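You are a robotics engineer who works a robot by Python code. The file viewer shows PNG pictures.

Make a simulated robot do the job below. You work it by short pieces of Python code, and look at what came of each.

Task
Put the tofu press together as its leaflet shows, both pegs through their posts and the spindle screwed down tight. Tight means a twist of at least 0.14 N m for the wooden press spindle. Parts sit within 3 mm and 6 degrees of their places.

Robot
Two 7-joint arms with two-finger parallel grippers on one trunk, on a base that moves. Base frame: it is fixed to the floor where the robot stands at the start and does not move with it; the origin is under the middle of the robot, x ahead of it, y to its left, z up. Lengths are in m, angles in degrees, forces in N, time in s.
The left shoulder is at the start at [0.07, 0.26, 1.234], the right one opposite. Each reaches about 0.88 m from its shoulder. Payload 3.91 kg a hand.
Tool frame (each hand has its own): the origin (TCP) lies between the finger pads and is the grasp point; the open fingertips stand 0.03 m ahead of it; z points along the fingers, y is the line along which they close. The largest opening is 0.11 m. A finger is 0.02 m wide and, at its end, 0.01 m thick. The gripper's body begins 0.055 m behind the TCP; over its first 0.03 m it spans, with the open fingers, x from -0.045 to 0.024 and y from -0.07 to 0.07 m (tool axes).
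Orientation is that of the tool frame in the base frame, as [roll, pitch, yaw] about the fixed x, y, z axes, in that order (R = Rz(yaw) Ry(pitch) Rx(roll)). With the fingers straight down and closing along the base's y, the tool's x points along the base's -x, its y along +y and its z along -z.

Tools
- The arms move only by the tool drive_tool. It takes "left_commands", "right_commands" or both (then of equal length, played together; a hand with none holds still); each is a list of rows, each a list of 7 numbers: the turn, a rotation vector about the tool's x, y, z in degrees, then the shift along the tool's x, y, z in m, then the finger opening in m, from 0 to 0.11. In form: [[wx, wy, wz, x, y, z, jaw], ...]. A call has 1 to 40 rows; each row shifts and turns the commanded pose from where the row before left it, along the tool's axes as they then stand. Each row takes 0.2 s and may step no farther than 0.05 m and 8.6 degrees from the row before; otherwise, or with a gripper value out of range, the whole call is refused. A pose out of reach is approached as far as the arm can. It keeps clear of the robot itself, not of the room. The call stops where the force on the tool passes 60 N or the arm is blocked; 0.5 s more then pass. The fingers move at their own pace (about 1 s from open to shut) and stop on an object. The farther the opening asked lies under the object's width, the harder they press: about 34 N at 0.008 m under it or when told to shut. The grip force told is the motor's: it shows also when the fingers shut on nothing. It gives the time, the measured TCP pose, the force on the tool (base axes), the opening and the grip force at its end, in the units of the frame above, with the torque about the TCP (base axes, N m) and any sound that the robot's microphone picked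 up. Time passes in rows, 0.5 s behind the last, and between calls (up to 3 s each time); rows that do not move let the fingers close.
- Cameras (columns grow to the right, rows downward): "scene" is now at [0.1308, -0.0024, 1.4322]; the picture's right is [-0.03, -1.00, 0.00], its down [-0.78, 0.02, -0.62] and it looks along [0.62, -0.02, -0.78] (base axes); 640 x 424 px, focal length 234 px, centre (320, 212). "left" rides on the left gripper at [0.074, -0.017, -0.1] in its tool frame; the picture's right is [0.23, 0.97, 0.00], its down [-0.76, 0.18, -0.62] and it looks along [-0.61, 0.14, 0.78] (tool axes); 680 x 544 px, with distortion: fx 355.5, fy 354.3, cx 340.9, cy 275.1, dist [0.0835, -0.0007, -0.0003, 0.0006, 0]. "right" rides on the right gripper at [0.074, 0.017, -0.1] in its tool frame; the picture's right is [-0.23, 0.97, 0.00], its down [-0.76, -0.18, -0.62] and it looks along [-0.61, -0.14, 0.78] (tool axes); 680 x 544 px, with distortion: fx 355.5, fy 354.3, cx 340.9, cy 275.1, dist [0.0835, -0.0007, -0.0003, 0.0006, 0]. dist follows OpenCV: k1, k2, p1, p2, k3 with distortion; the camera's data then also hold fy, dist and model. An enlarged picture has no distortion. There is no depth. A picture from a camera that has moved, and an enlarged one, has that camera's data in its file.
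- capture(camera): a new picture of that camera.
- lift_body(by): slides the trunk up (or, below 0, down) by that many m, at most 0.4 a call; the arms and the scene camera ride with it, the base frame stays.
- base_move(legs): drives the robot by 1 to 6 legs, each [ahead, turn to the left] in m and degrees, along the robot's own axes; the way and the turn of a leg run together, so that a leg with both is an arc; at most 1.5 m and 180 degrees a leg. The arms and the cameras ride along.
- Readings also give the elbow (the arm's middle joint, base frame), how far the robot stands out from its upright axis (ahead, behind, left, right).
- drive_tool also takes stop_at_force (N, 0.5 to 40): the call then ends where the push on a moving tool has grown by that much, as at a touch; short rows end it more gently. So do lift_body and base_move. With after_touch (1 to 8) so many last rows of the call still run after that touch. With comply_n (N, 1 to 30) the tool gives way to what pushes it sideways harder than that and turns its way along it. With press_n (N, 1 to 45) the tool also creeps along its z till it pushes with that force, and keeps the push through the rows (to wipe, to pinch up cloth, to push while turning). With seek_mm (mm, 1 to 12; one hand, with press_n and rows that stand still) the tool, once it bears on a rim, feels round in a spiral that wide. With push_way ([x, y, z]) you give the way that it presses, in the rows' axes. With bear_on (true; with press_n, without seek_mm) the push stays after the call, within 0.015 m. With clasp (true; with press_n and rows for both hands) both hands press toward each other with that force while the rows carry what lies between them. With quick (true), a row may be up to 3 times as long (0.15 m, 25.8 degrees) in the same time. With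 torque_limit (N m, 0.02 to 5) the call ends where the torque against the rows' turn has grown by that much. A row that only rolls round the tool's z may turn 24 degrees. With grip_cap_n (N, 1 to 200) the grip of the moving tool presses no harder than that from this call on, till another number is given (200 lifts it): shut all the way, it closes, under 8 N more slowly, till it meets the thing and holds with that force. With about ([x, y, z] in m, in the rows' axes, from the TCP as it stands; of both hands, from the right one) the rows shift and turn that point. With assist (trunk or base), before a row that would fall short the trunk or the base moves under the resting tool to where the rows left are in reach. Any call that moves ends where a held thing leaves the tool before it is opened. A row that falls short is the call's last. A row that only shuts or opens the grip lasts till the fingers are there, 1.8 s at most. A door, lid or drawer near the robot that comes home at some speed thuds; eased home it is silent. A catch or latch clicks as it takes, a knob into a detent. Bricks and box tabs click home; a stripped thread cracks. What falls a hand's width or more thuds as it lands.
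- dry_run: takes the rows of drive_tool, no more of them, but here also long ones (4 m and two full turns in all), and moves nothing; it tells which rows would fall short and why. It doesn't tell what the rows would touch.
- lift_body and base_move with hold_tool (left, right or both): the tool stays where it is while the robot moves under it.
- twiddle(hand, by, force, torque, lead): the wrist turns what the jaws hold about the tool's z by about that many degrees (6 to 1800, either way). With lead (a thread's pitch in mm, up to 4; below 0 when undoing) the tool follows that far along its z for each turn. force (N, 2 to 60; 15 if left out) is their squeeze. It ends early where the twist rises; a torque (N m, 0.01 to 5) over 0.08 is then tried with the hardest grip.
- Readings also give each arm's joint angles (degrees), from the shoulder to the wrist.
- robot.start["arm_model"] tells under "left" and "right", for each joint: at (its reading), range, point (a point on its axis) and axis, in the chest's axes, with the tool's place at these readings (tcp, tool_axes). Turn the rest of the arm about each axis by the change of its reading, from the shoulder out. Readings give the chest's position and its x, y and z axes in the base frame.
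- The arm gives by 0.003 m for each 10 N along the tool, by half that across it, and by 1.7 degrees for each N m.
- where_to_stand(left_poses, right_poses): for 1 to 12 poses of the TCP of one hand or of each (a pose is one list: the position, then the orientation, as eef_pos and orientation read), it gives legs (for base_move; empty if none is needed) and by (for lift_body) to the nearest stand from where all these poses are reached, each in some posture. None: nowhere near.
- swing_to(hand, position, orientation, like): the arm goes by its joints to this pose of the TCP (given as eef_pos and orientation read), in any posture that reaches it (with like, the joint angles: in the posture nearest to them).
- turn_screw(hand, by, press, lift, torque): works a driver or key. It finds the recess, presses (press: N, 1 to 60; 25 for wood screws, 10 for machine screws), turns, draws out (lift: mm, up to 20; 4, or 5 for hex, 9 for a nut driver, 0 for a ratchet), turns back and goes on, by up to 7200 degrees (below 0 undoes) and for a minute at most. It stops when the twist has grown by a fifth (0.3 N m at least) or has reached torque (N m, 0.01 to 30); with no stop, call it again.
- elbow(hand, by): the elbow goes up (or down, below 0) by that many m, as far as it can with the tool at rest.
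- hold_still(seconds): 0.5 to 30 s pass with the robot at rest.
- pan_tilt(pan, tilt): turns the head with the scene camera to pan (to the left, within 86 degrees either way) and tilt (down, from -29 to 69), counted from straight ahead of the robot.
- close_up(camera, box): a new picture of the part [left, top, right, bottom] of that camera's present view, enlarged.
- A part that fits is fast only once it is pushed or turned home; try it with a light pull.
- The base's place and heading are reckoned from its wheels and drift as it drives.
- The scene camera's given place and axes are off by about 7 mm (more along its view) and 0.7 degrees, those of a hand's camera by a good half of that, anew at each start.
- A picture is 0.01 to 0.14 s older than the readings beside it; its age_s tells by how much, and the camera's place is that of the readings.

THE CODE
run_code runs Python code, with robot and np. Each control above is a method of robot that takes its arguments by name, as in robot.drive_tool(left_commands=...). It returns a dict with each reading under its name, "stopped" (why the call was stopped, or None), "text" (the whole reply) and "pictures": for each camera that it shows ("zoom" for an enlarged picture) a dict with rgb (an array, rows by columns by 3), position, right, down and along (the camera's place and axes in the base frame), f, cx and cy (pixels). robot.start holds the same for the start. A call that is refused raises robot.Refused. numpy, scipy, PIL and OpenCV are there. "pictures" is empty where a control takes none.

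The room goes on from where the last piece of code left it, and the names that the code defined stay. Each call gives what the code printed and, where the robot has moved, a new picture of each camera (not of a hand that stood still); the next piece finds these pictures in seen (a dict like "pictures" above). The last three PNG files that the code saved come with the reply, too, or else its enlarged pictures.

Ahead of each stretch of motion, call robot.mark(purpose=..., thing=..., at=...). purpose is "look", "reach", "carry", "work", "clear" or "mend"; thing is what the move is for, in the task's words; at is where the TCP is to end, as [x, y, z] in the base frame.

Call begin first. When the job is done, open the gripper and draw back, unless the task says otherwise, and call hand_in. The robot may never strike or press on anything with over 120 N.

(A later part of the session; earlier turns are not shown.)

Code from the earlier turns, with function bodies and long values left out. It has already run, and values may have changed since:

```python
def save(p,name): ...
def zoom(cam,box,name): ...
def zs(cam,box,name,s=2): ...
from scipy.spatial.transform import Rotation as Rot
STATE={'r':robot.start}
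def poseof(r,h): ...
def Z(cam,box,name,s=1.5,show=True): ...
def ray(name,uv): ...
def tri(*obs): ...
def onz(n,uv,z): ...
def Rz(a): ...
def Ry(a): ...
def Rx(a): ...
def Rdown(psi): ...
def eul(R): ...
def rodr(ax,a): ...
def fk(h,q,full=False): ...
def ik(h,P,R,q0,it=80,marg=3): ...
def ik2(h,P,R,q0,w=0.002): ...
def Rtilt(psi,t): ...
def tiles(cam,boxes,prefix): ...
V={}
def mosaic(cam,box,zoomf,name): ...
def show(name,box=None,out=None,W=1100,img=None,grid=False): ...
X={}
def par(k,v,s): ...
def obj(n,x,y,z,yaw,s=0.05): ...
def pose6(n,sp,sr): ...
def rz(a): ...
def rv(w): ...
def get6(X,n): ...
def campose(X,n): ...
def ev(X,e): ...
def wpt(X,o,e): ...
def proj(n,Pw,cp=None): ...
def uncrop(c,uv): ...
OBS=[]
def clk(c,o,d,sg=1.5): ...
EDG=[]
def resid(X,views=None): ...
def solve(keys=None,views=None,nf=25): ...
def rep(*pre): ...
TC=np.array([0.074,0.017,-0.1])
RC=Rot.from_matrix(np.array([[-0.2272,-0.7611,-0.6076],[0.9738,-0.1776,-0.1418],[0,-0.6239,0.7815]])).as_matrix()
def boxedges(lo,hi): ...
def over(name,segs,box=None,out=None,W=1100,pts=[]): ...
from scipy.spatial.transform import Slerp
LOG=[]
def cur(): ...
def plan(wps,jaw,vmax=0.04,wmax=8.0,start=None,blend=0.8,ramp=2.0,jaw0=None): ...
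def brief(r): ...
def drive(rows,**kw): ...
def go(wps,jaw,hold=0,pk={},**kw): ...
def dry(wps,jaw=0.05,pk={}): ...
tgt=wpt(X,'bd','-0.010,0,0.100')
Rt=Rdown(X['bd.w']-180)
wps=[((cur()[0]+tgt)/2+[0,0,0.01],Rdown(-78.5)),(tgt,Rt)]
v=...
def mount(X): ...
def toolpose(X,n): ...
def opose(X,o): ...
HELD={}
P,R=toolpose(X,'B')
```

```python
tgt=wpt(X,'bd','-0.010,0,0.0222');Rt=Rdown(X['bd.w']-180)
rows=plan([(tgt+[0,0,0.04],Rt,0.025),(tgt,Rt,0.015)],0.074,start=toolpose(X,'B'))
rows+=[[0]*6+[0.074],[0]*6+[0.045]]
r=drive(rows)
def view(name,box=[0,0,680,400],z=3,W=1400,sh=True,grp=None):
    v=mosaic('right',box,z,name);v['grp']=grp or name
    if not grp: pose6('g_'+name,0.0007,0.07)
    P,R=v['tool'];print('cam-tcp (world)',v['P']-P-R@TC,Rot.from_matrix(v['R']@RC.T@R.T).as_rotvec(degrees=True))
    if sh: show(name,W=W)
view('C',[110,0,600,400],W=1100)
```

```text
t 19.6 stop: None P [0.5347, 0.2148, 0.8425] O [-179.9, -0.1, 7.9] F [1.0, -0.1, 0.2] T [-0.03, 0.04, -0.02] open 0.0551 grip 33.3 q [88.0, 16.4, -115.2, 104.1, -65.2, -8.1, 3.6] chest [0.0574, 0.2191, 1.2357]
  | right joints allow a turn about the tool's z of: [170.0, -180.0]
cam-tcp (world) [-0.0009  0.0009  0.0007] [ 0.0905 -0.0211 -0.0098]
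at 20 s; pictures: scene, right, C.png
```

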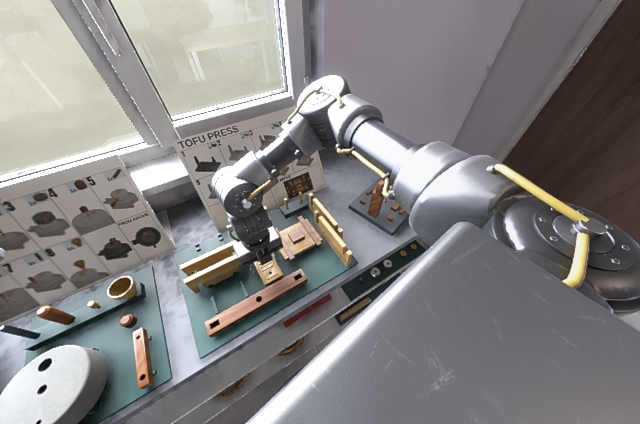

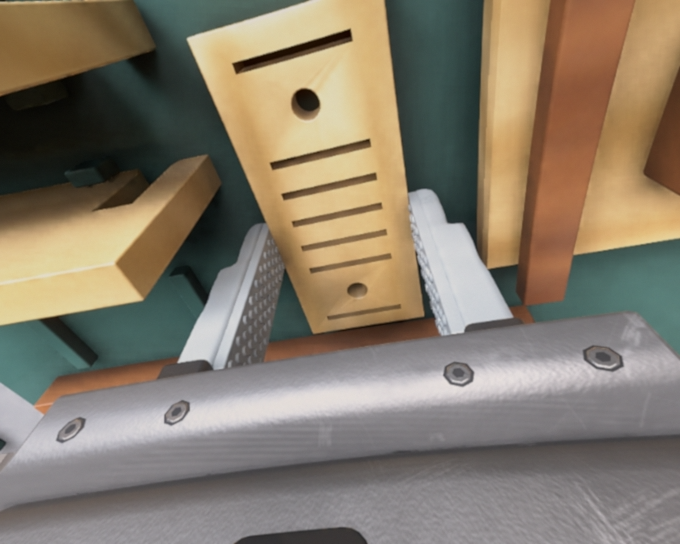

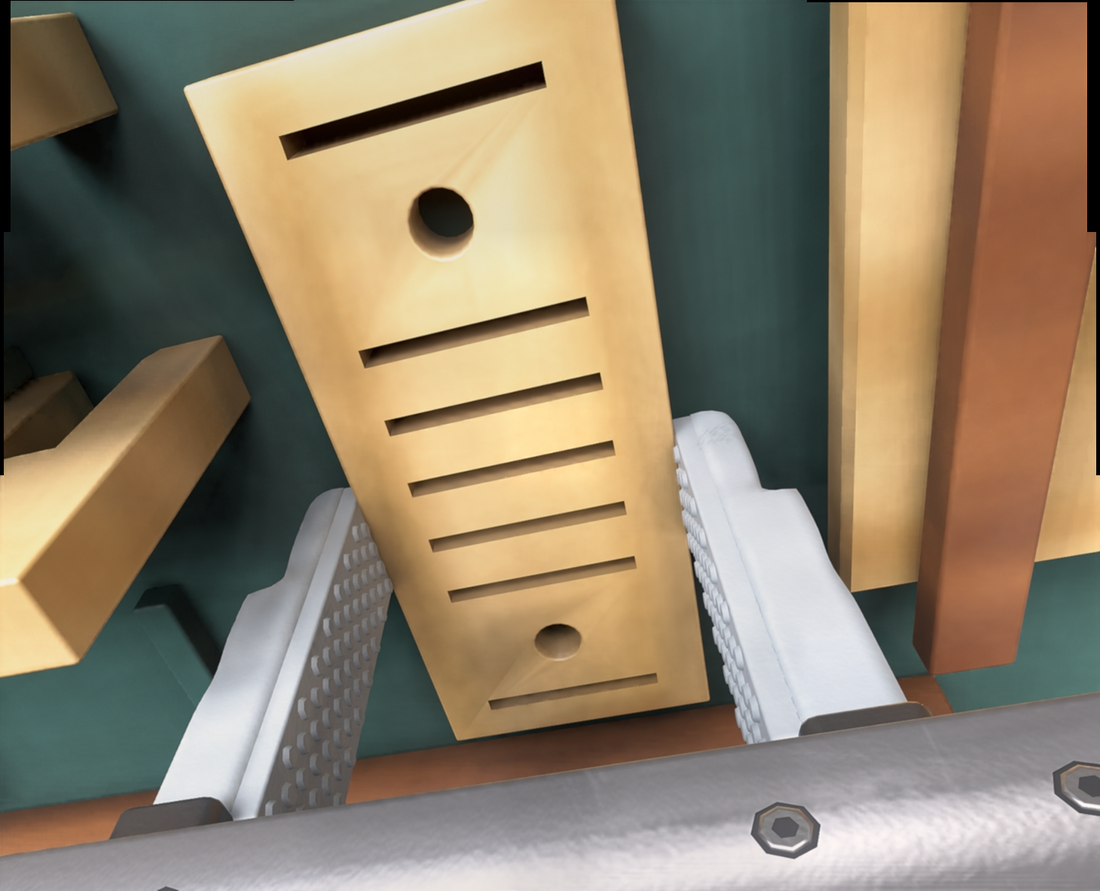

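```python
def held(h,P0,R_0,sp=0.004,sr=1.5): HELD[h]=(np.array(P0,float),R_0);pose6(h,sp,sr)
FL=np.diag([1.,-1,-1])
held('hb',[0.010,0,0.022],FL)
clk('C','hb@C',{'bdL,bdW,0':(184,89),'-bdL,bdW,0':(457,740),'-bdL,-bdW,0':(709,700),'pin,0,0':(440,224),'-pin,0,0':(558,642)})
clk('C','e1',{'wT,-eL,0':(18,580),'-wT,-eL,0':(78,662),'wT,-eL,-wH':(221,335),'-wT,-eL,-wH':(251,399)})
clk('C','e2',{'wT,-eL,-wH':(77,13),'-wT,-eL,-wH':(119,111)})
clk('C','lid',{'-batX,batI,batZ':(1015,662),'-batX,batO,batZ':(931,675),'-lidX,lidY,0':(852,591)})
solve()
for p in ['m_r','hb','pr.','bd.']: rep(p)
def tool_for(h,Pobj,Robj):
    t,Rh=get6(X,h);P0,R_0=HELD[h];Rt=Robj@(Rh@R_0).T;return Pobj-Rt@(P0+t),Rt
Pp,Rp=tool_for('hb',wpt(X,'pr','0,0,0.010'),rz(X['pr.w']-90));print(Pp,eul(Rp))
Rp=Rdown(X['pr.w']-270)
P,R=toolpose(X,'C')
wps=[(P+[0,0,0.05],R,0.025),(P+[0,0,0.11],R),([0.56,0.06,1.035],Rdown(-205)),([Pp[0],Pp[1],1.035],Rp),([Pp[0],Pp[1],0.93],Rp,0.025)]
if 'every row' in dry(wps,0.045,dict(start=(P,R))):
    robot.mark(purpose='carry',thing='slotted drain board',at=[float(t) for t in Pp])
    r=go(wps,0.045,pk=dict(start=(P,R)))
    view('D')
```

```text
rms 0.66 nfev 5
m_right.t0=0.71±0.44 m_right.r0=0.35±0.08 m_right.t1=-1.29±0.57 m_right.r1=-0.53±0.10 m_right.t2=-1.31±0.95 m_right.r2=0.03±0.09
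hb.t0=0.24±0.46 hb.r0=-0.33±0.60 hb.t1=-0.14±0.23 hb.r1=-0.39±0.44 hb.t2=1.93±0.99 hb.r2=-0.17±0.20
pr.x=604.72±1.19 pr.y=-266.87±1.24 pr.z=826.51±1.38 pr.w=22.79±0.13
bd.x=544.06±0.47 bd.y=217.36±0.46 bd.z=819.90±1.12 bd.w=7.97±0.16
[ 0.6005 -0.2574  0.8604] [-179.6646   -0.3917  -67.3789]
23 every row is in reach
23 rows; target [ 0.6005 -0.2574  0.93  ] [180.     0.   -67.21]
t 24.7 stop: None P [0.6038, -0.2574, 0.9278] O [-179.9, 0.0, -67.0] F [0.4, 0.3, -0.3] T [-0.01, 0.02, 0.01] open 0.0549 grip 33.8 q [113.9, 77.0, -129.9, 94.0, -73.0, 4.1, 7.9] chest [0.0575, 0.2186, 1.2354]
  | right joints allow a turn about the tool's z of: [160.0, -180.0]
cam-tcp (world) [-0.0017  0.0015  0.0017] [ 0.0166 -0.1053  0.0333]
at 25 s; pictures: scene, right, D.png
```

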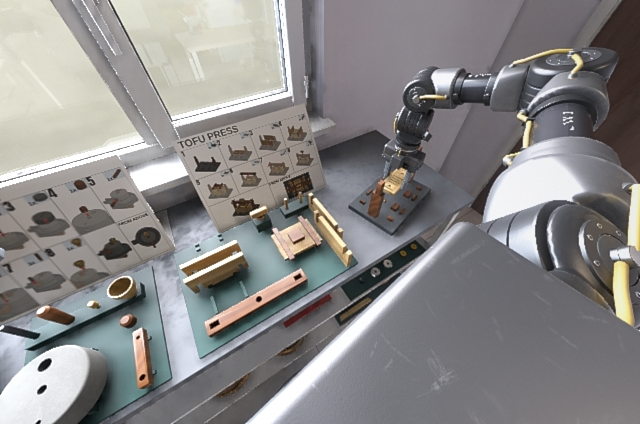

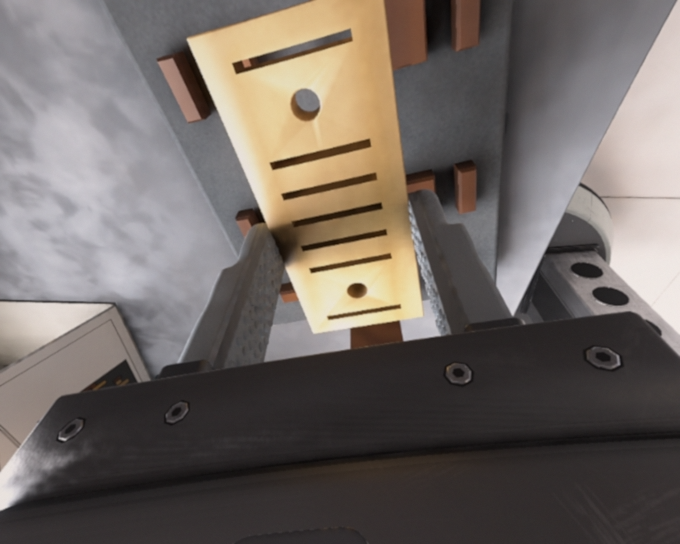

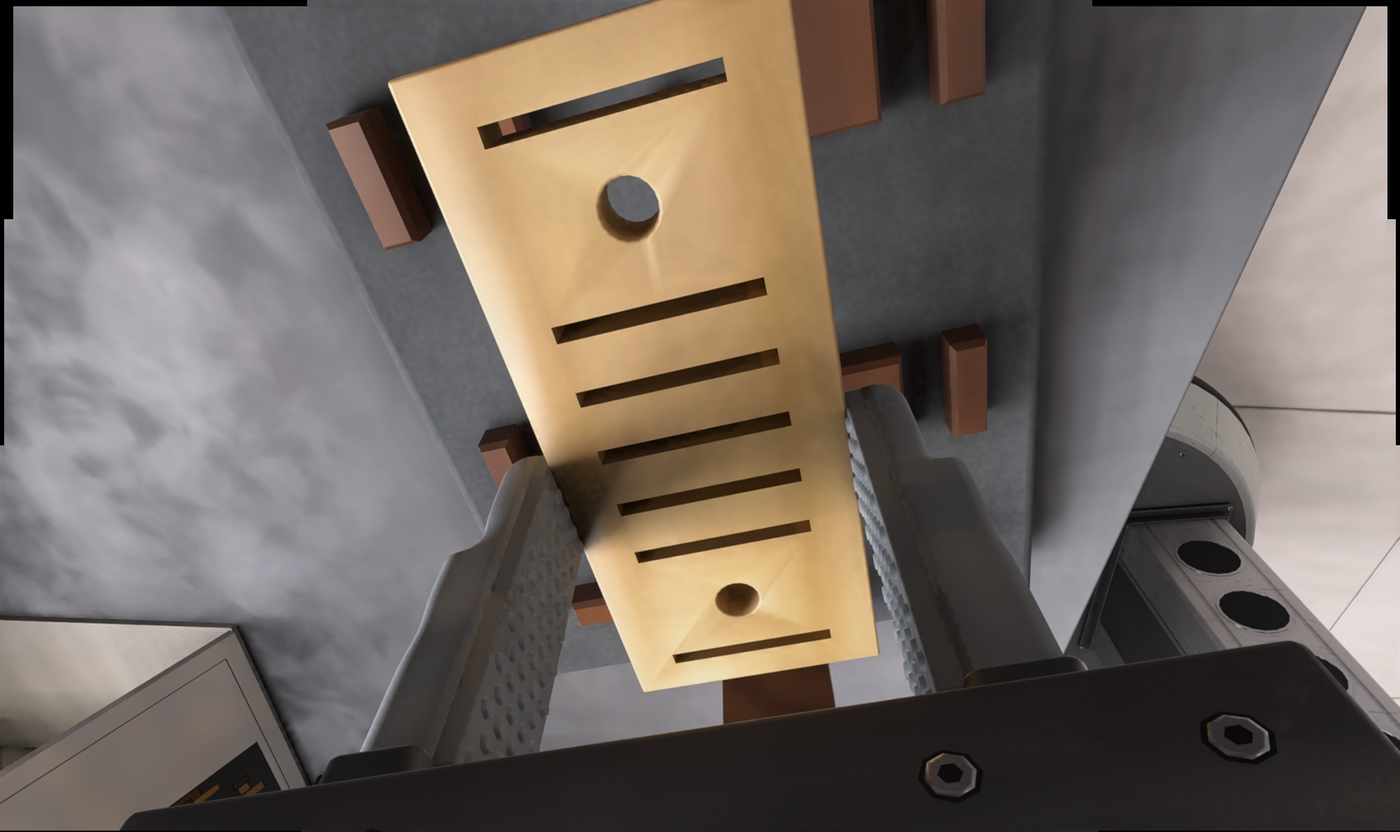

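```python
from scipy.spatial import ConvexHull
from scipy.ndimage import map_coordinates
def cray(c,uv):
    n,p,s=uncrop(c,uv);v=V[n];P,R=campose(X,n);d=R@np.array([(p[0]-v['cx'])/v['f'],(p[1]-v['cy'])/v['f'],1]);return P,d/np.linalg.norm(d)
def loc(c,uv,o,val,ax=2):
    P,d=cray(c,uv);Po,Ro=opose(X,o);P=Ro.T@(P-Po);d=Ro.T@d;return np.round(1000*(P+d*(val-P[ax])/d[ax]),1)
for uv in [(941,332),(978,324)]: print('D0',loc('D',uv,'pr',0))
for uv in [(956,349),(987,343),(987,430),(957,436),(951,102),(986,94),(327,126),(358,118),(412,241),(385,249),(876,121)]: print('Dtop',loc('D',uv,'pr',0.010))
for uv in [(405,347),(473,305),(455,398),(522,355),(564,400),(583,259),(608,241),(650,287),(611,547),(677,510),(424,651),(482,616)]: print('r0',loc('r0a',uv,'pr',0))
for uv in [(610,809),(637,824),(521,757),(575,785),(489,863),(545,895),(207,688),(256,717),(271,609),(295,622),(649,622),(704,648),(737,668),(762,682),(783,548),(836,574)]: print('Sp',loc('Sp',uv,'pr',0))
v=mosaic('scene',[340,135,446,241],6,'SpD');v['grp']='SD';pose6('g_SD',0.0006,0.06)
show('r0t0',W=1000);show('r0t1',W=1000);show('SpD',W=900)
```

```text
D0 [-59.6  26.1   0. ]
D0 [-69.4  26.1  -0. ]
Dtop [-61.1  27.2  10. ]
Dtop [-69.   27.4  10. ]
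Dtop [-68.9  53.4  10. ]
Dtop [-60.7  53.5  10. ]
Dtop [-61.6 -30.   10. ]
Dtop [-69.  -29.8  10. ]
Dtop [ 73.7 -57.   10. ]
Dtop [ 66.2 -56.8  10. ]
Dtop [ 66.4 -30.2  10. ]
Dtop [ 73.7 -30.   10. ]
Dtop [-45.4 -30.1  10. ]
r0 [-71.8  28.7   0. ]
r0 [-71.4  55.3   0. ]
r0 [-48.3  28.    0. ]
r0 [-48.9  55.3   0. ]
r0 [-28.   54.7   0. ]
r0 [-65.   91.4   0. ]
r0 [-65.5 101.    0. ]
r0 [-45.9 101.3   0. ]
r0 [29.7 28.4 -0. ]
r0 [29.2 56.   0. ]
r0 [ 31.  -56.4   0. ]
r0 [ 29.5 -28.1  -0. ]
Sp [-62.8  56.    0. ]
Sp [-72.5  55.7   0. ]
Sp [-29.5  56.1   0. ]
Sp [-49.1  54.7   0. ]
Sp [-45.8 101.7   0. ]
Sp [-65.9 100.9   0. ]
Sp [ 65.8 101.    0. ]
Sp [ 45.8 100.6   0. ]
Sp [71.6 55.7  0. ]
Sp [61.7 55.2  0. ]
Sp [-29.2 -27.5   0. ]
Sp [-49.5 -29.2   0. ]
Sp [-62.5 -28.3   0. ]
Sp [-72.  -28.2   0. ]
Sp [-45.9 -92.3   0. ]
Sp [-66.1 -92.9   0. ]
at 25 s; pictures: r0t0.png, r0t1.png, SpD.png
```

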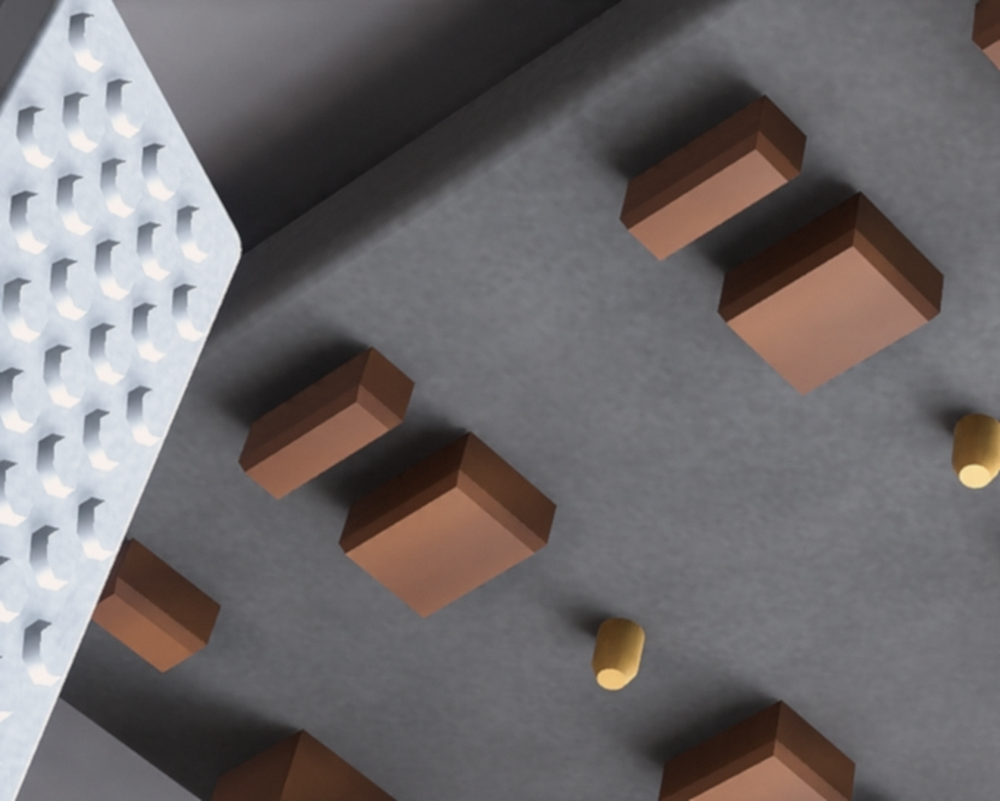

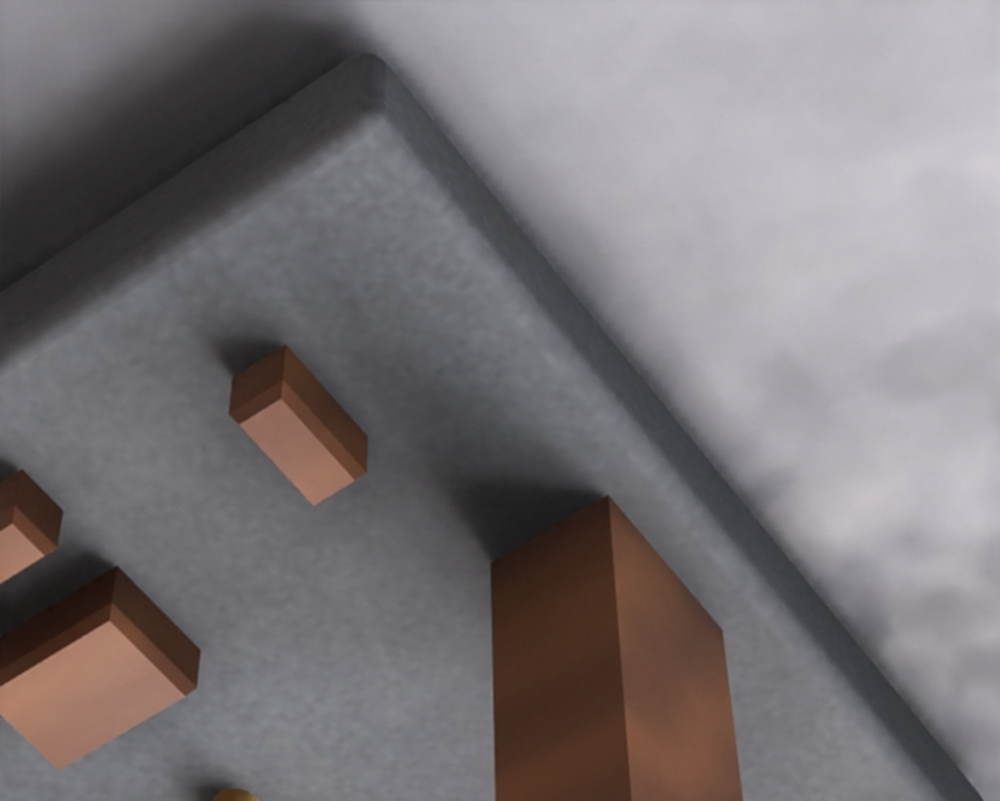

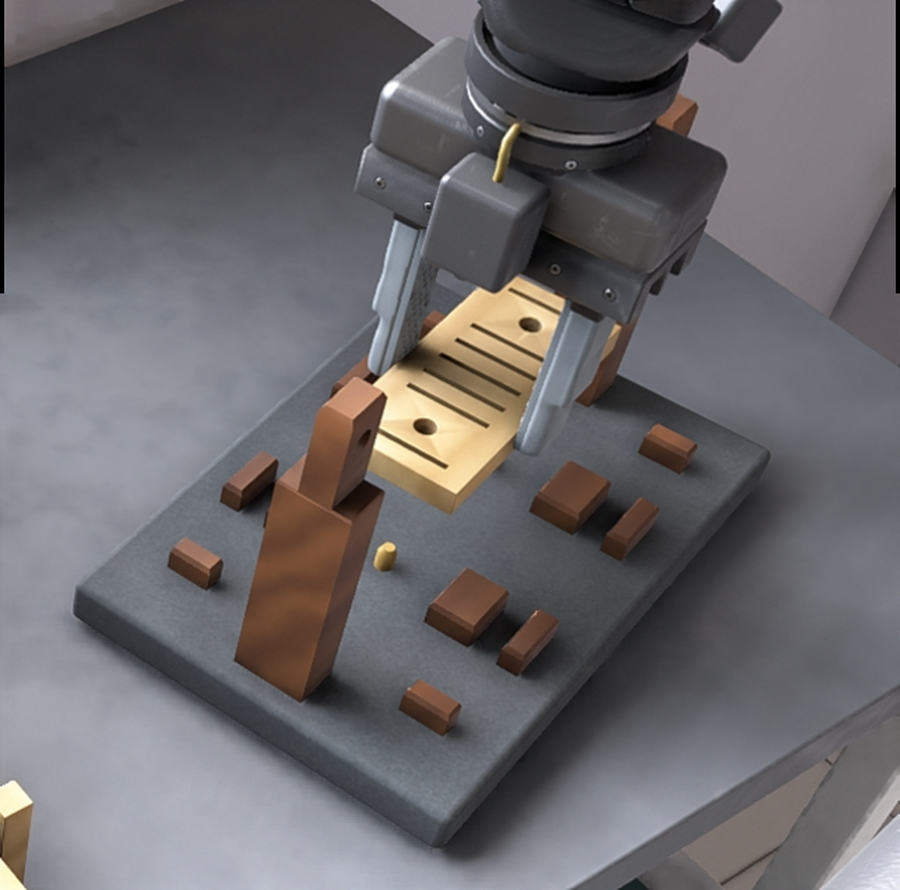

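```python
for k,v in dict(ocO=.072,ocI=.062,icO=.049,icI=.029,cyO=.0555,cyI=.028,cH=.011,cC=.008,cc=.001,exO=.0655,exI=.0457,ecO=.101,ecI=.0915,bdT=.011).items(): par(k,v,0.005)
clk('r0t0','pr',{'-ocO,cyO,0':(765,96),'-ocO,cyI,0':(628,179),'-ocI,cyO,0':(806,135),'-ocO,cyI,cC':(620,219),'-ocO+cc,cyO,cH':(758,147),'-ocO+cc,cyI,cH':(627,230),'-ocI-cc,cyI,cH':(660,260),'-ocI-cc,cyO,cH':(789,180),'-ocI,cyO,cC':(802,173),
'-icO,cyO,0':(861,192),'-icO,cyI,0':(726,274),'-icI,cyO,0':(943,275),'-icO,cyI,cC':(719,310),'-icO+cc,cyO,cH':(856,245),'-icO+cc,cyI,cH':(726,322),'-icI-cc,cyI,cH':(803,394),'-icI-cc,cyO,cH':(929,319),
'-ocO,-cyI,0':(373,347),'-ocI,-cyI,0':(415,383),'-ocO,-cyO,cC':(239,461),'-ocO+cc,-cyI,cH':(358,398),'-ocI-cc,-cyO,cH':(278,499),'-ocI-cc,-cyI,cH':(393,428),
'-icO,-cyI,0':(470,432),'-icI,-cyI,0':(556,506),'-icO,-cyO,0':(350,508),'-icO+cc,-cyI,cH':(458,485),'-icI-cc,-cyO,cH':(426,617),'-icI-cc,-cyI,cH':(535,551),'0,pin,pinH':(975,476),'0,-pin,pinH':(612,678),'icI,-cyI,0':(781,701),'icO,-cyI,0':(855,763),'icI,-cyO,0':(665,766),'-poX,-post+poY,0':(303,730)},2)
clk('r0t1','pr',{'-exO,ecO,0':(287,346),'-exO,ecI,0':(234,377),'-exI,ecO,0':(368,437),'-poX,post-poY,0':(491,564),'-poX,post+poY,0':(608,496),'poX,post+poY,0':(723,630)},2)
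clk('Sp','pr',{'-ocI,cyO,0':(610,809),'-ocO,cyO,0':(637,824),'-icI,cyO,0':(521,757),'-icO,cyO,0':(575,785),'-exI,ecO,0':(489,863),'-exO,ecO,0':(545,895),'exO,ecO,0':(207,688),'exI,ecO,0':(256,717),'ocO,cyO,0':(271,609),'ocI,cyO,0':(295,622),'-icI,-cyI,0':(649,622),'-icO,-cyI,0':(704,648),'-ocI,-cyI,0':(737,668),'-ocO,-cyI,0':(762,682),'-exI,-ecI,0':(783,548),'-exO,-ecI,0':(836,574)})
clk('D','pr',{'-ocI,cyI,0':(941,332),'-ocO,cyI,0':(978,324),'-ocI-cc,cyI,cH':(956,349),'-ocO+cc,cyI,cH':(987,343),'-ocO+cc,cyO,cH':(987,430),'-ocI-cc,cyO,cH':(957,436),'-ocI-cc,-cyI,cH':(951,102),'-ocO+cc,-cyI,cH':(986,94),'ocO-cc,-cyO,cH':(327,126),'ocI+cc,-cyO,cH':(358,118),'ocI+cc,-cyI,cH':(412,241),'ocO-cc,-cyI,cH':(385,249),'-icO+cc,-cyI,cH':(877,121),'ocO-cc,cyI,cH':(479,446),'ocI+cc,cyI,cH':(502,441),'ocO,cyI,0':(487,429)})
clk('D','hb@D',{'bdL,bdW,0':(388,82),'-bdL,bdW,0':(644,692),'-bdL,-bdW,0':(879,655),'pin,0,0':(629,209),'-pin,0,0':(738,600)})
clk('SpD','hb@D',{'-pin,0,0':(425,427),'pin,0,0':(530,325),'-bdL,-bdW,0':(456,497),'-bdL,-bdW,-bdT':(451,514)})
clk('SpD','pr',{'poX,post+poY,0':(235,659),'-poX,post+poY,0':(302,700),'-poX,post-poY,0':(331,670),'poX,post+poY,poH':(275,481),'-poX,post+poY,poH':(351,519),'-poX,post-poY,poH':(384,490),'-ocI,cyO,0':(498,663),'-ocO,cyO,0':(520,675),'-icI,cyO,0':(425,620),'-icO,cyO,0':(470,643),'-exI,ecO,0':(399,707),'-exO,ecO,0':(445,733),'exO,ecO,0':(168,564),'exI,ecO,0':(208,588),'ocO,cyO,0':(220,499),'-icI,-cyI,0':(530,510),'-icO,-cyI,0':(575,531),'-ocI,-cyI,0':(601,548),'-exI,-ecI,0':(639,450),'-exO,-ecI,0':(683,471)})
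solve()
for p in ['m_r','g_D','g_S','hb','pr.','dims']: rep(p)
def rel(o,ref):
    P,R=opose(X,o);Pr,Rr=opose(X,ref);return np.round(1000*Rr.T@(P-Pr),2),eul(Rr.T@R).round(2)
print(rel('hb@D','pr'),toolpose(X,'D')[0])
```

```text
rms 0.73 nfev 6
m_right.t0=0.43±0.41 m_right.r0=0.30±0.07 m_right.t1=-1.40±0.56 m_right.r1=-0.42±0.07 m_right.t2=-1.44±0.93 m_right.r2=-0.08±0.07
g_D.t0=-0.83±0.59 g_D.r0=0.02±0.07 g_D.t1=0.15±0.60 g_D.r1=-0.01±0.07 g_D.t2=-0.15±0.48 g_D.r2=0.03±0.06
g_S.t0=-0.19±0.52 g_S.r0=-0.01±0.04 g_S.t1=0.06±0.52 g_S.r1=-0.02±0.05 g_S.t2=0.09±0.50 g_S.r2=-0.01±0.05 g_SD.t0=0.00±0.54 g_SD.r0=0.01±0.05 g_SD.t1=-0.13±0.53 g_SD.r1=0.00±0.05 g_SD.t2=0.00±0.55 g_SD.r2=0.01±0.05
hb.t0=0.13±0.44 hb.r0=-0.16±0.44 hb.t1=-0.12±0.19 hb.r1=-0.30±0.29 hb.t2=2.04±0.90 hb.r2=-0.26±0.14
pr.x=606.87±0.68 pr.y=-267.35±0.70 pr.z=825.40±1.07 pr.w=22.94±0.09
bdL=63.50±0.16 bdW=27.91±0.11 pin=39.98±0.12 bmL=133.62±0.28 bmW=17.37±0.16 post=113.85±0.21 moL=11.31±0.10 moW=7.22±0.11 wL=90.57±0.25 wT=5.75±0.05 wH=69.05±0.37 eL=75.72±0.18 lidX=47.37±0.35 lidY=62.74±0.28 batX=61.64±0.23 batO=51.64±0.19 batI=38.09±0.22 batZ=8.47±0.48 blkX=18.94±0.21 blkY=19.43±0.17 blkZ=17.26±0.57 matX=158.25±0.76 matY=227.68±1.09 poX=15.68±0.10 poY=10.78±0.11 poH=101.80±0.28 teX=7.13±0.19 teY=10.07±0.39 teH=143.37±0.66 ttX=5.45±0.24 ttY=10.46±0.76 hoZ=128.68±0.43 pinH=10.54±0.27 fW=9.66±0.13 fZ=30.01±0.49 fY=0.78±0.30 ocO=72.11±0.17 ocI=62.37±0.17 icO=49.46±0.16 icI=29.10±0.15 cyO=55.34±0.13 cyI=28.40±0.09 cH=11.66±0.17 cC=9.64±0.29 cc=1.13±0.10 exO=66.02±0.20 exI=45.88±0.21 ecO=101.33±0.25 ecI=92.21±0.32 bdT=10.72±0.90
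(array([-0.06,  2.58, 79.95]), array([  0.07,   0.29, -89.62])) [ 0.6016 -0.2558  0.9294]
at 25 s; pictures: none, as the robot has not moved
```

```python
Pp,Rp=tool_for('hb',wpt(X,'pr','0,0,bdT'),rz(X['pr.w']-90))
r=go([(Pp+[0,0,0.015],Rp,0.02)],0.045,pk=dict(start=toolpose(X,'D')))
view('E',[60,0,620,380],W=1300)
```

```text
5 rows; target [ 0.6027 -0.258   0.8751] [-179.84   -0.3   -67.32]
t 26.0 stop: None P [0.6037, -0.2601, 0.8762] O [180.0, -0.4, -67.5] F [-0.4, -0.3, -1.2] T [-0.01, -0.01, 0.02] open 0.0549 grip 33.5 q [100.1, 76.0, -124.4, 90.7, -65.3, 1.8, 7.0] chest [0.0564, 0.2204, 1.2359]
  | right joints allow a turn about the tool's z of: [160.0, -180.0]
cam-tcp (world) [-0.0022  0.0013  0.0005] [-0.0414 -0.2286  0.0955]
at 26 s; pictures: scene, right, E.png
```

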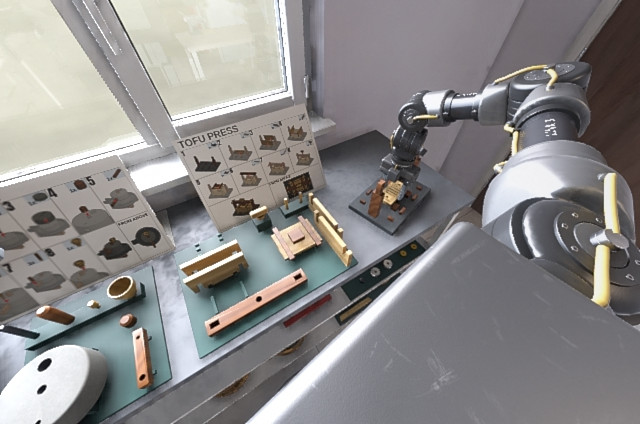

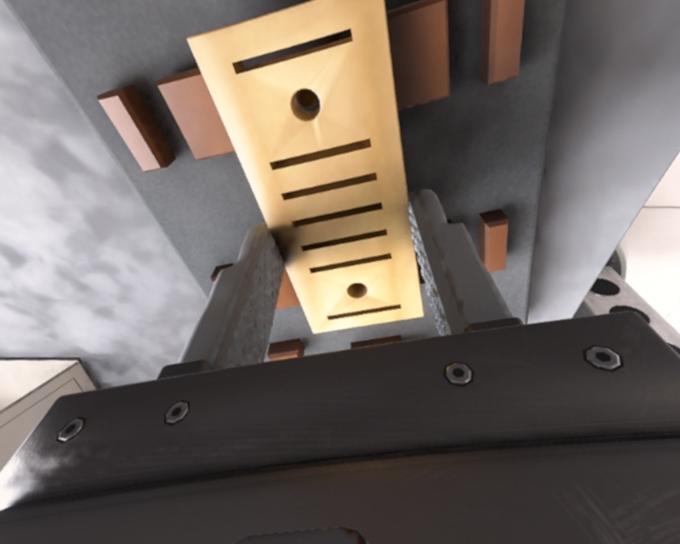

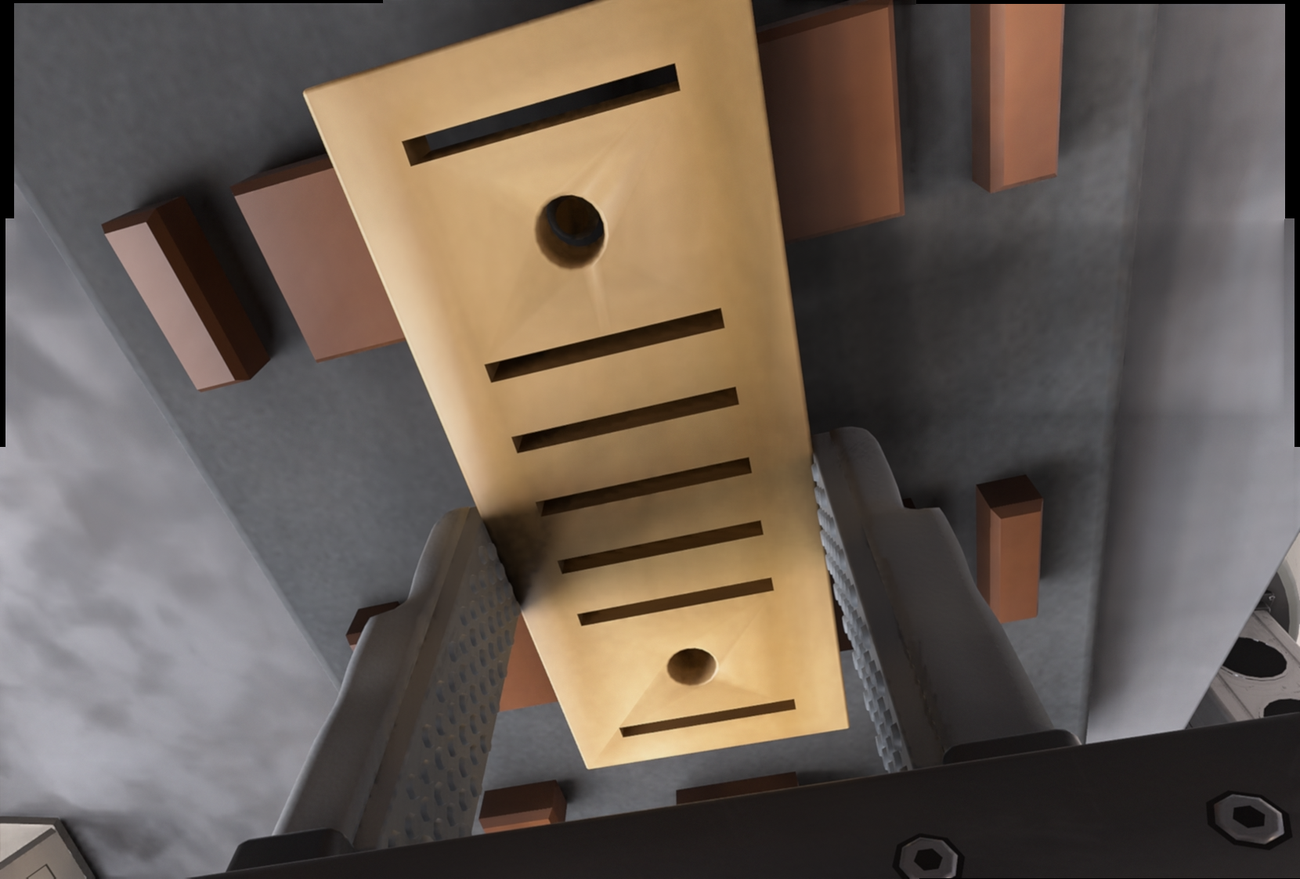

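```python
clk('E','pr',{'ocO-cc,-cyO,cH':(105,233),'ocI+cc,-cyO,cH':(145,221),'ocI+cc,-cyI,cH':(234,381),'ocO-cc,-cyI,cH':(199,390),'ocI,-cyO,0':(184,196),'ocI,-cyI,0':(270,360),'icO-cc,-cyO,cH':(235,195),'icO-cc,-cyI,cH':(317,361),'-icO+cc,-cyI,cH':(898,216),'-ocI-cc,-cyI,cH':(991,192),'-ocO+cc,-cyI,cH':(1057,175),'-ocI,cyI,0':(977,485),'-ocO,cyI,0':(1026,475),'-ocI-cc,cyI,cH':(1000,518),'-ocO+cc,cyI,cH':(1042,510),'-ocO+cc,cyO,cH':(1038,615),'-ocI-cc,cyO,cH':(1000,623),'poX,post-poY,0':(677,790),'-poX,post-poY,0':(796,772)})
clk('E','hb@E',{'bdL,bdW,0':(303,93),'-bdL,bdW,0':(587,769),'-bdL,-bdW,0':(848,728),'pin,0,0':(571,231),'-pin,0,0':(692,666)})
solve()
for p in ['g_E','hb','pr.']: rep(p)
e=rel('hb@E','pr');print(e,toolpose(X,'E')[0])
if abs(e[0][:2]).max()<1.0:
    Pp,Rp=tool_for('hb',wpt(X,'pr','0,0,bdT'),rz(X['pr.w']-90))
    r=go([(Pp+[0,0,0.013],Rp,0.003),(Pp+[0,0,-0.002],Rp,0.0025)],0.045,pk=dict(start=toolpose(X,'E')),stop_at_force=5)
    view('F',[60,0,620,380],W=1300)
```

```text
rms 0.82 nfev 6
g_E.t0=-0.21±0.48 g_E.r0=0.01±0.07 g_E.t1=-0.20±0.47 g_E.r1=0.01±0.06 g_E.t2=-0.11±0.41 g_E.r2=-0.07±0.05
hb.t0=0.14±0.44 hb.r0=-0.17±0.36 hb.t1=-0.14±0.17 hb.r1=-0.34±0.25 hb.t2=2.08±0.89 hb.r2=-0.26±0.12
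pr.x=607.08±0.55 pr.y=-267.12±0.58 pr.z=825.43±1.01 pr.w=22.98±0.08
(array([-1.56, -0.94, 27.06]), array([  0.02,  -0.17, -90.19])) [ 0.6018 -0.2591  0.8765]
at 26 s; pictures: none, as the robot has not moved
```

```python
Pp,Rp=tool_for('hb',wpt(X,'pr','0,0,bdT'),rz(X['pr.w']-90))
r=go([(Pp+[0,0,0.014],Rp,0.003),(Pp+[0,0,-0.003],Rp,0.0025)],0.045,pk=dict(start=toolpose(X,'E')),stop_at_force=5)
view('F',[60,0,620,380],W=1300)
```

```text
10 rows; target [ 0.6029 -0.2577  0.8572] [-179.83   -0.34  -67.28]
t 28.4 stop: stopped in row 9 (right hand): the force on the tool changed by as much as was asked; the commanded pose now lies on the row's line, as far along as the tool got P [0.6053, -0.2584, 0.8597] O [179.7, -0.2, -67.3] F [-1.0, 0.2, 0.2] T [0.03, 0.04, 0.02] open 0.0549 grip 33.8 q [94.5, 75.0, -120.6, 88.8, -64.1, 1.6, 6.3] chest [0.056, 0.2203, 1.2356]
  | right joints allow a turn about the tool's z of: [170.0, -180.0]
  | stopped in row 9 (right hand): the force on the tool changed by as much as was asked; the commanded pose now lies on the row's line, as far along as the tool got
cam-tcp (world) [-0.0011  0.0021  0.0005] [-0.0068  0.0098  0.0078]
at 28 s; pictures: scene, right, F.png
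```

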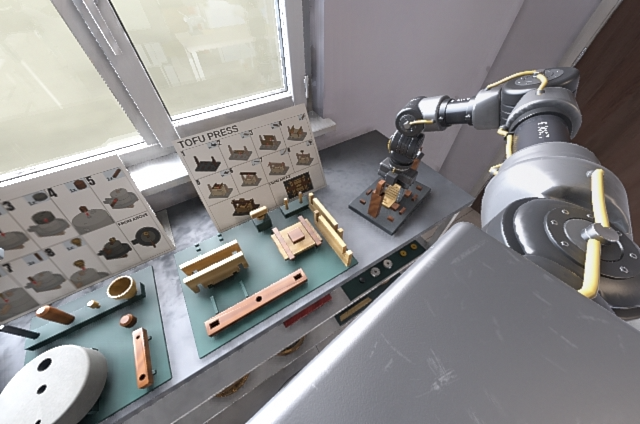

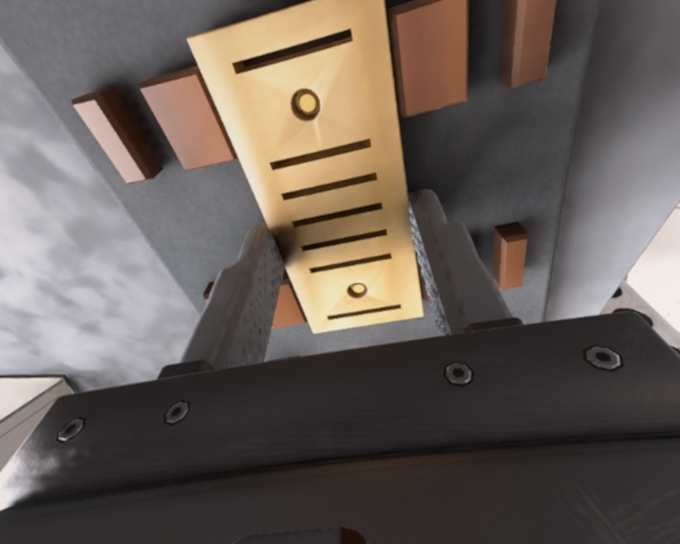

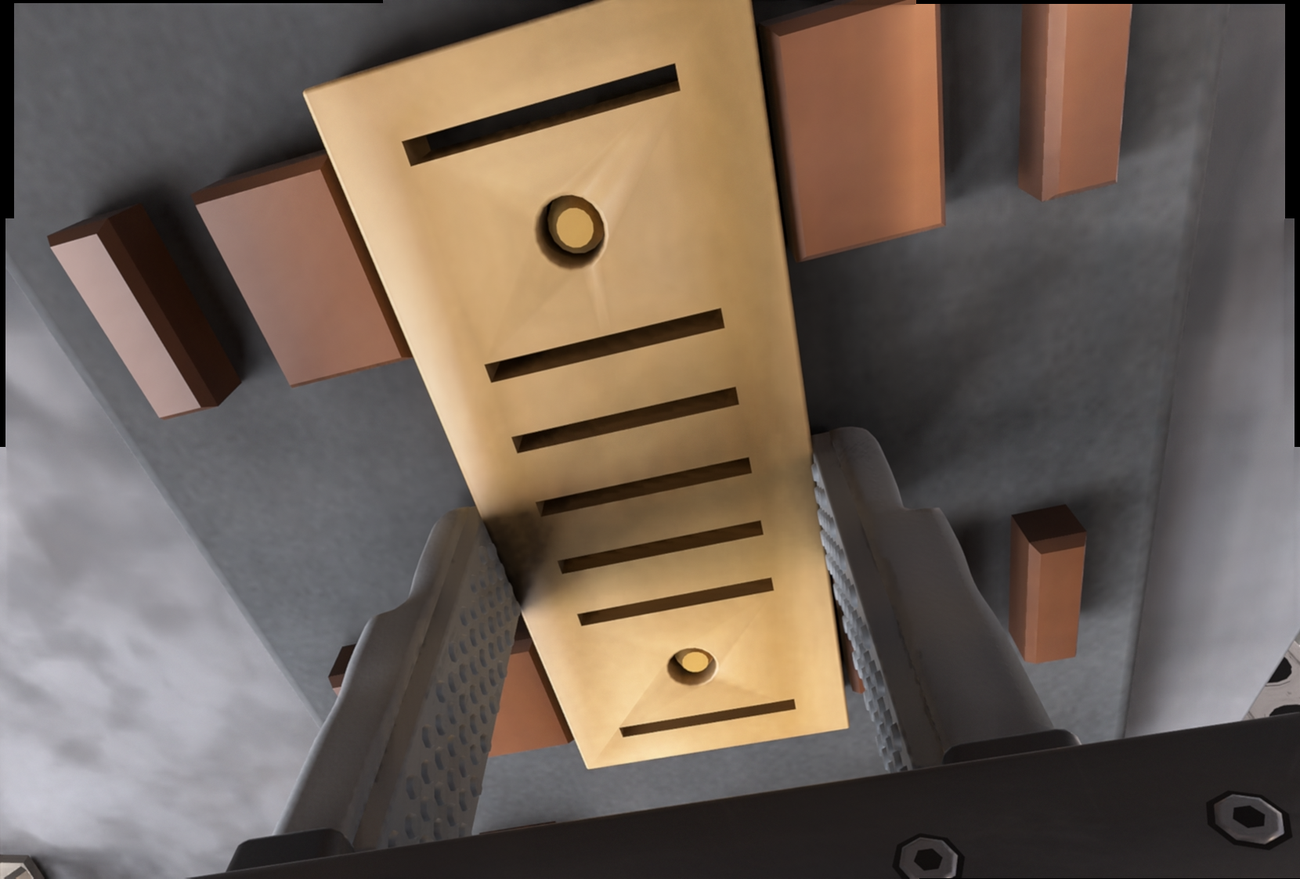

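```python
clk('F','pr',{'ocO-cc,-cyO,cH':(50,246),'ocI+cc,-cyO,cH':(96,234),'ocI+cc,-cyI,cH':(201,408),'ocO-cc,-cyI,cH':(161,418),'ocI,-cyI,0':(242,384),'icO-cc,-cyO,cH':(196,206),'icO-cc,-cyI,cH':(292,386),'icI+cc,-cyO,cH':(320,170),'icI+cc,-cyI,cH':(401,359),'-icO+cc,-cyI,cH':(941,226),'-icI-cc,-cyI,cH':(802,261),'-icI-cc,-cyO,cH':(774,41),'-ocI-cc,-cyI,cH':(1058,196),'-ocO+cc,-cyI,cH':(1117,181),'-ocI,cyI,0':(1012,516),'-ocO,cyI,0':(1066,505),'-ocI-cc,cyI,cH':(1041,554),'-ocO+cc,cyI,cH':(1085,545),'-ocO+cc,cyO,cH':(1076,656),'-ocI-cc,cyO,cH':(1037,662),'0,-pin,pinH':(574,228),'0,pin,pinH':(694,661)})
clk('F','hb@F',{'bdL,bdW,0':(303,93),'-bdL,bdW,0':(587,769),'-bdL,-bdW,0':(848,728),'pin,0,0':(571,231),'-pin,0,0':(692,666)})
OBS[:]=[o for o in OBS if not (o[0]=='E' and o[2]=='-ocI-cc,-cyI,cH')]
solve()
for p in ['g_F','pr.','w1','w2']: rep(p)
print(rel('hb@F','pr'))
P,R=toolpose(X,'F')
tgt=wpt(X,'w1','-0.033,0,0.06');Rt=Rdown(X['w1.w']-180)
robot.mark(purpose='clear',thing='slotted drain board',at=[float(t) for t in P+[0,0,0.15]])
drive([[0]*6+[0.068]])
wps=[(P+[0,0,0.04],R,0.025),([P[0],P[1],1.035],R),([0.54,-0.10,1.035],Rdown(-200)),(tgt+[0,0,0.04],Rt),(tgt,Rt,0.025)]
robot.mark(purpose='reach',thing='first long wall',at=[float(t) for t in tgt-[0,0,0.055]])
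r=go(wps,lambda i,n,p:0.068 if i<6 else 0.036,pk=dict(start=(P,R)))
view('G')
```

```text
rms 0.82 nfev 5
g_F.t0=-0.67±0.41 g_F.r0=0.01±0.07 g_F.t1=-0.56±0.40 g_F.r1=-0.04±0.06 g_F.t2=0.60±0.36 g_F.r2=-0.08±0.05
pr.x=607.36±0.49 pr.y=-266.92±0.53 pr.z=825.16±0.99 pr.w=23.00±0.08
w1.x=527.06±0.42 w1.y=11.46±0.39 w1.z=877.89±1.02 w1.w=7.74±0.14
w2.x=602.82±0.65 w2.y=-1.66±0.55 w2.z=878.31±1.20 w2.w=7.50±0.19
(array([ 0.66,  0.34, 11.49]), array([ -0.43,   0.14, -90.11]))
t 29.1 stop: None P [0.6068, -0.2581, 0.8599] O [179.7, -0.2, -67.3] F [-0.4, 0.3, -0.2] T [0.02, -0.03, 0.01] open 0.068 grip 0.0 q [94.5, 74.9, -120.6, 88.5, -64.0, 1.8, 6.2] chest [0.0563, 0.2202, 1.2356]
  | right joints allow a turn about the tool's z of: [170.0, -180.0]
18 rows; target [0.4944 0.007  0.9379] [180.     0.     7.74]
t 33.3 stop: None P [0.494, 0.0051, 0.9382] O [180.0, -0.2, 7.6] F [0.3, 0.1, -0.5] T [-0.01, 0.02, 0.01] open 0.0357 grip 0.0 q [108.0, 49.5, -125.4, 137.0, -66.8, -7.3, 0.0] chest [0.0561, 0.2208, 1.2355]
  | right joints allow a turn about the tool's z of: [170.0, -170.0]
cam-tcp (world) [-0.0009  0.0018  0.0005] [-0.0932  0.0572 -0.125 ]
at 33 s; pictures: scene, right, G.png
```

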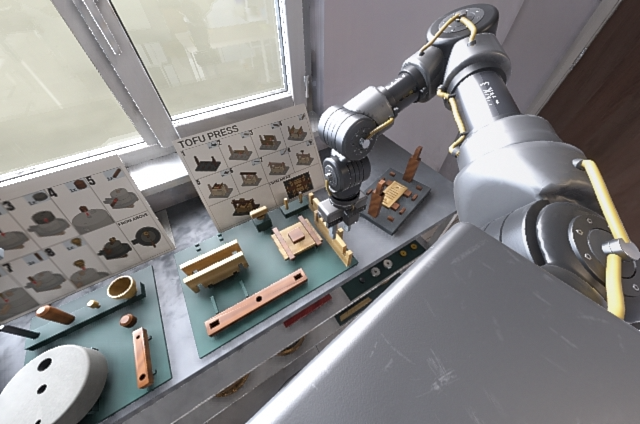

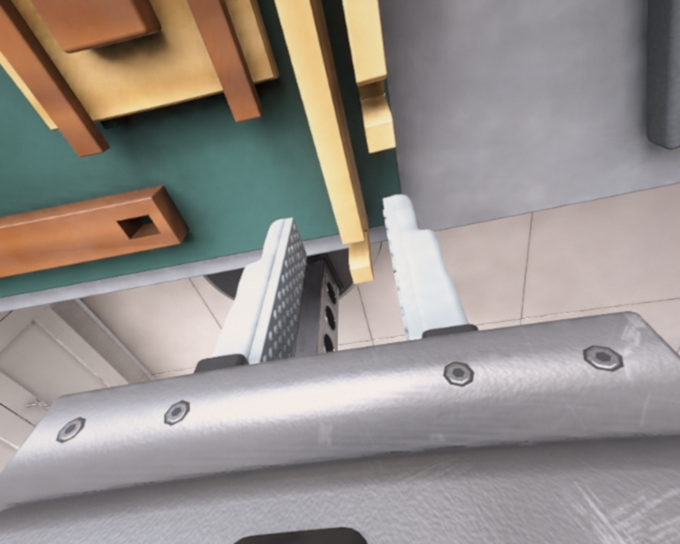

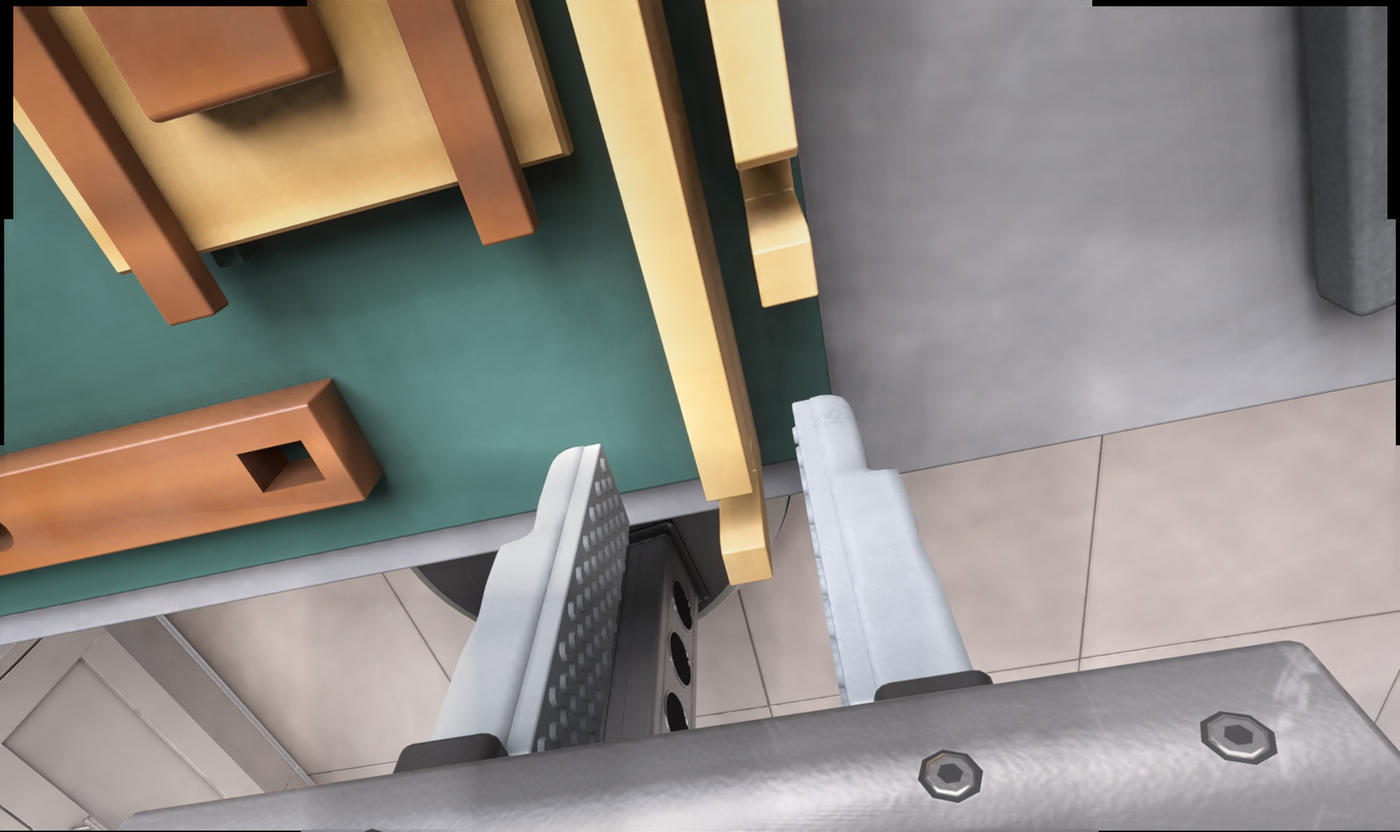

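```python
def lin(c,o,e1,e2,uvs,sg=1.5):
    ps=[uncrop(c,uv) for uv in uvs];EDG.append((ps[0][0],o,e1,e2,np.array([p[1] for p in ps]),sg/ps[0][2]))
par('sO',.078,.005);par('sI',.061,.005)
clk('G','w1',{'-wL,wT,0':(730,585),'-wL,-wT,0':(770,579),'-sO,wT,0':(722,553),'-sO,-wT,0':(763,546),'-sI,wT,0':(706,501),'-sI,-wT,0':(751,493)})
lin('G','w1','-wL,wT,0','wL,wT,0',[(568,5)]);lin('G','w1','-wL,-wT,0','wL,-wT,0',[(639,5)])
clk('G','w2',{'-wL,wT,0':(762,307),'-wL,-wT,0':(818,296),'-sO,wT,0':(753,255),'-sO,-wT,0':(811,242),'-sI,wT,0':(736,165),'-sI,-wT,0':(798,150)})
lin('G','w2','-wL,wT,0','wL,wT,0',[(705,5)]);lin('G','w2','-wL,-wT,0','wL,-wT,0',[(778,5)])
clk('G','bm',{'bmW,-bmL,0':(309,403),'-bmW,-bmL,0':(363,501),'moW,-post+moL,0':(236,455),'moW,-post-moL,0':(302,440),'-moW,-post-moL,0':(326,480),'-moW,-post+moL,0':(263,493)})
clk('G','lid',{'-batX,batO,batZ':(169,325),'-batX,batI,batZ':(214,315),'-batX,-batI,batZ':(483,246),'-batX,-batO,batZ':(534,233),'-lidX,lidY,0':(117,272)})
clk('G','T:G',{'fW,-.0179-fY,fZ':(600,444),'-fW,-.0179-fY,fZ':(630,524),'fW,.0179+fY,fZ':(792,403)})
solve()
for p in ['g_G','w1','w2']: rep(p)
print(rel('w1','T:G'))
tgt=wpt(X,'w1','-0.033,0,0.004');Rt=Rdown(X['w1.w']-180)
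rows=plan([(tgt+[0,0,0.03],Rt,0.02),(tgt,Rt,0.015)],0.036,start=toolpose(X,'G'))
rows+=[[0]*6+[0.036],[0]*6+[0.0]]
r=drive(rows)
view('H',[200,0,520,380],W=1000)
```

```text
rms 0.81 nfev 5
g_G.t0=-0.50±0.43 g_G.r0=-0.01±0.06 g_G.t1=-0.51±0.40 g_G.r1=0.01±0.07 g_G.t2=-0.16±0.43 g_G.r2=0.07±0.06
w1.x=527.14±0.37 w1.y=11.55±0.35 w1.z=877.89±0.89 w1.w=7.62±0.11
w2.x=602.80±0.44 w2.y=-1.65±0.40 w2.z=878.49±0.93 w2.w=7.47±0.13
(array([34.79, -0.66, 60.82]), array([-179.91,   -0.12,   -0.07]))
t 35.6 stop: None P [0.4955, 0.006, 0.8805] O [-180.0, 0.1, 8.1] F [-0.4, 0.3, 0.0] T [0.0, 0.01, 0.0] open 0.0116 grip 34.2 q [95.0, 49.3, -122.6, 130.4, -65.3, -15.5, -6.1] chest [0.0571, 0.2204, 1.2401]
  | right joints allow a turn about the tool's z of: [170.0, -160.0]
cam-tcp (world) [-0.0004  0.0001  0.0012] [-0.0115 -0.1394 -0.1813]
at 36 s; pictures: scene, right, H.png
```

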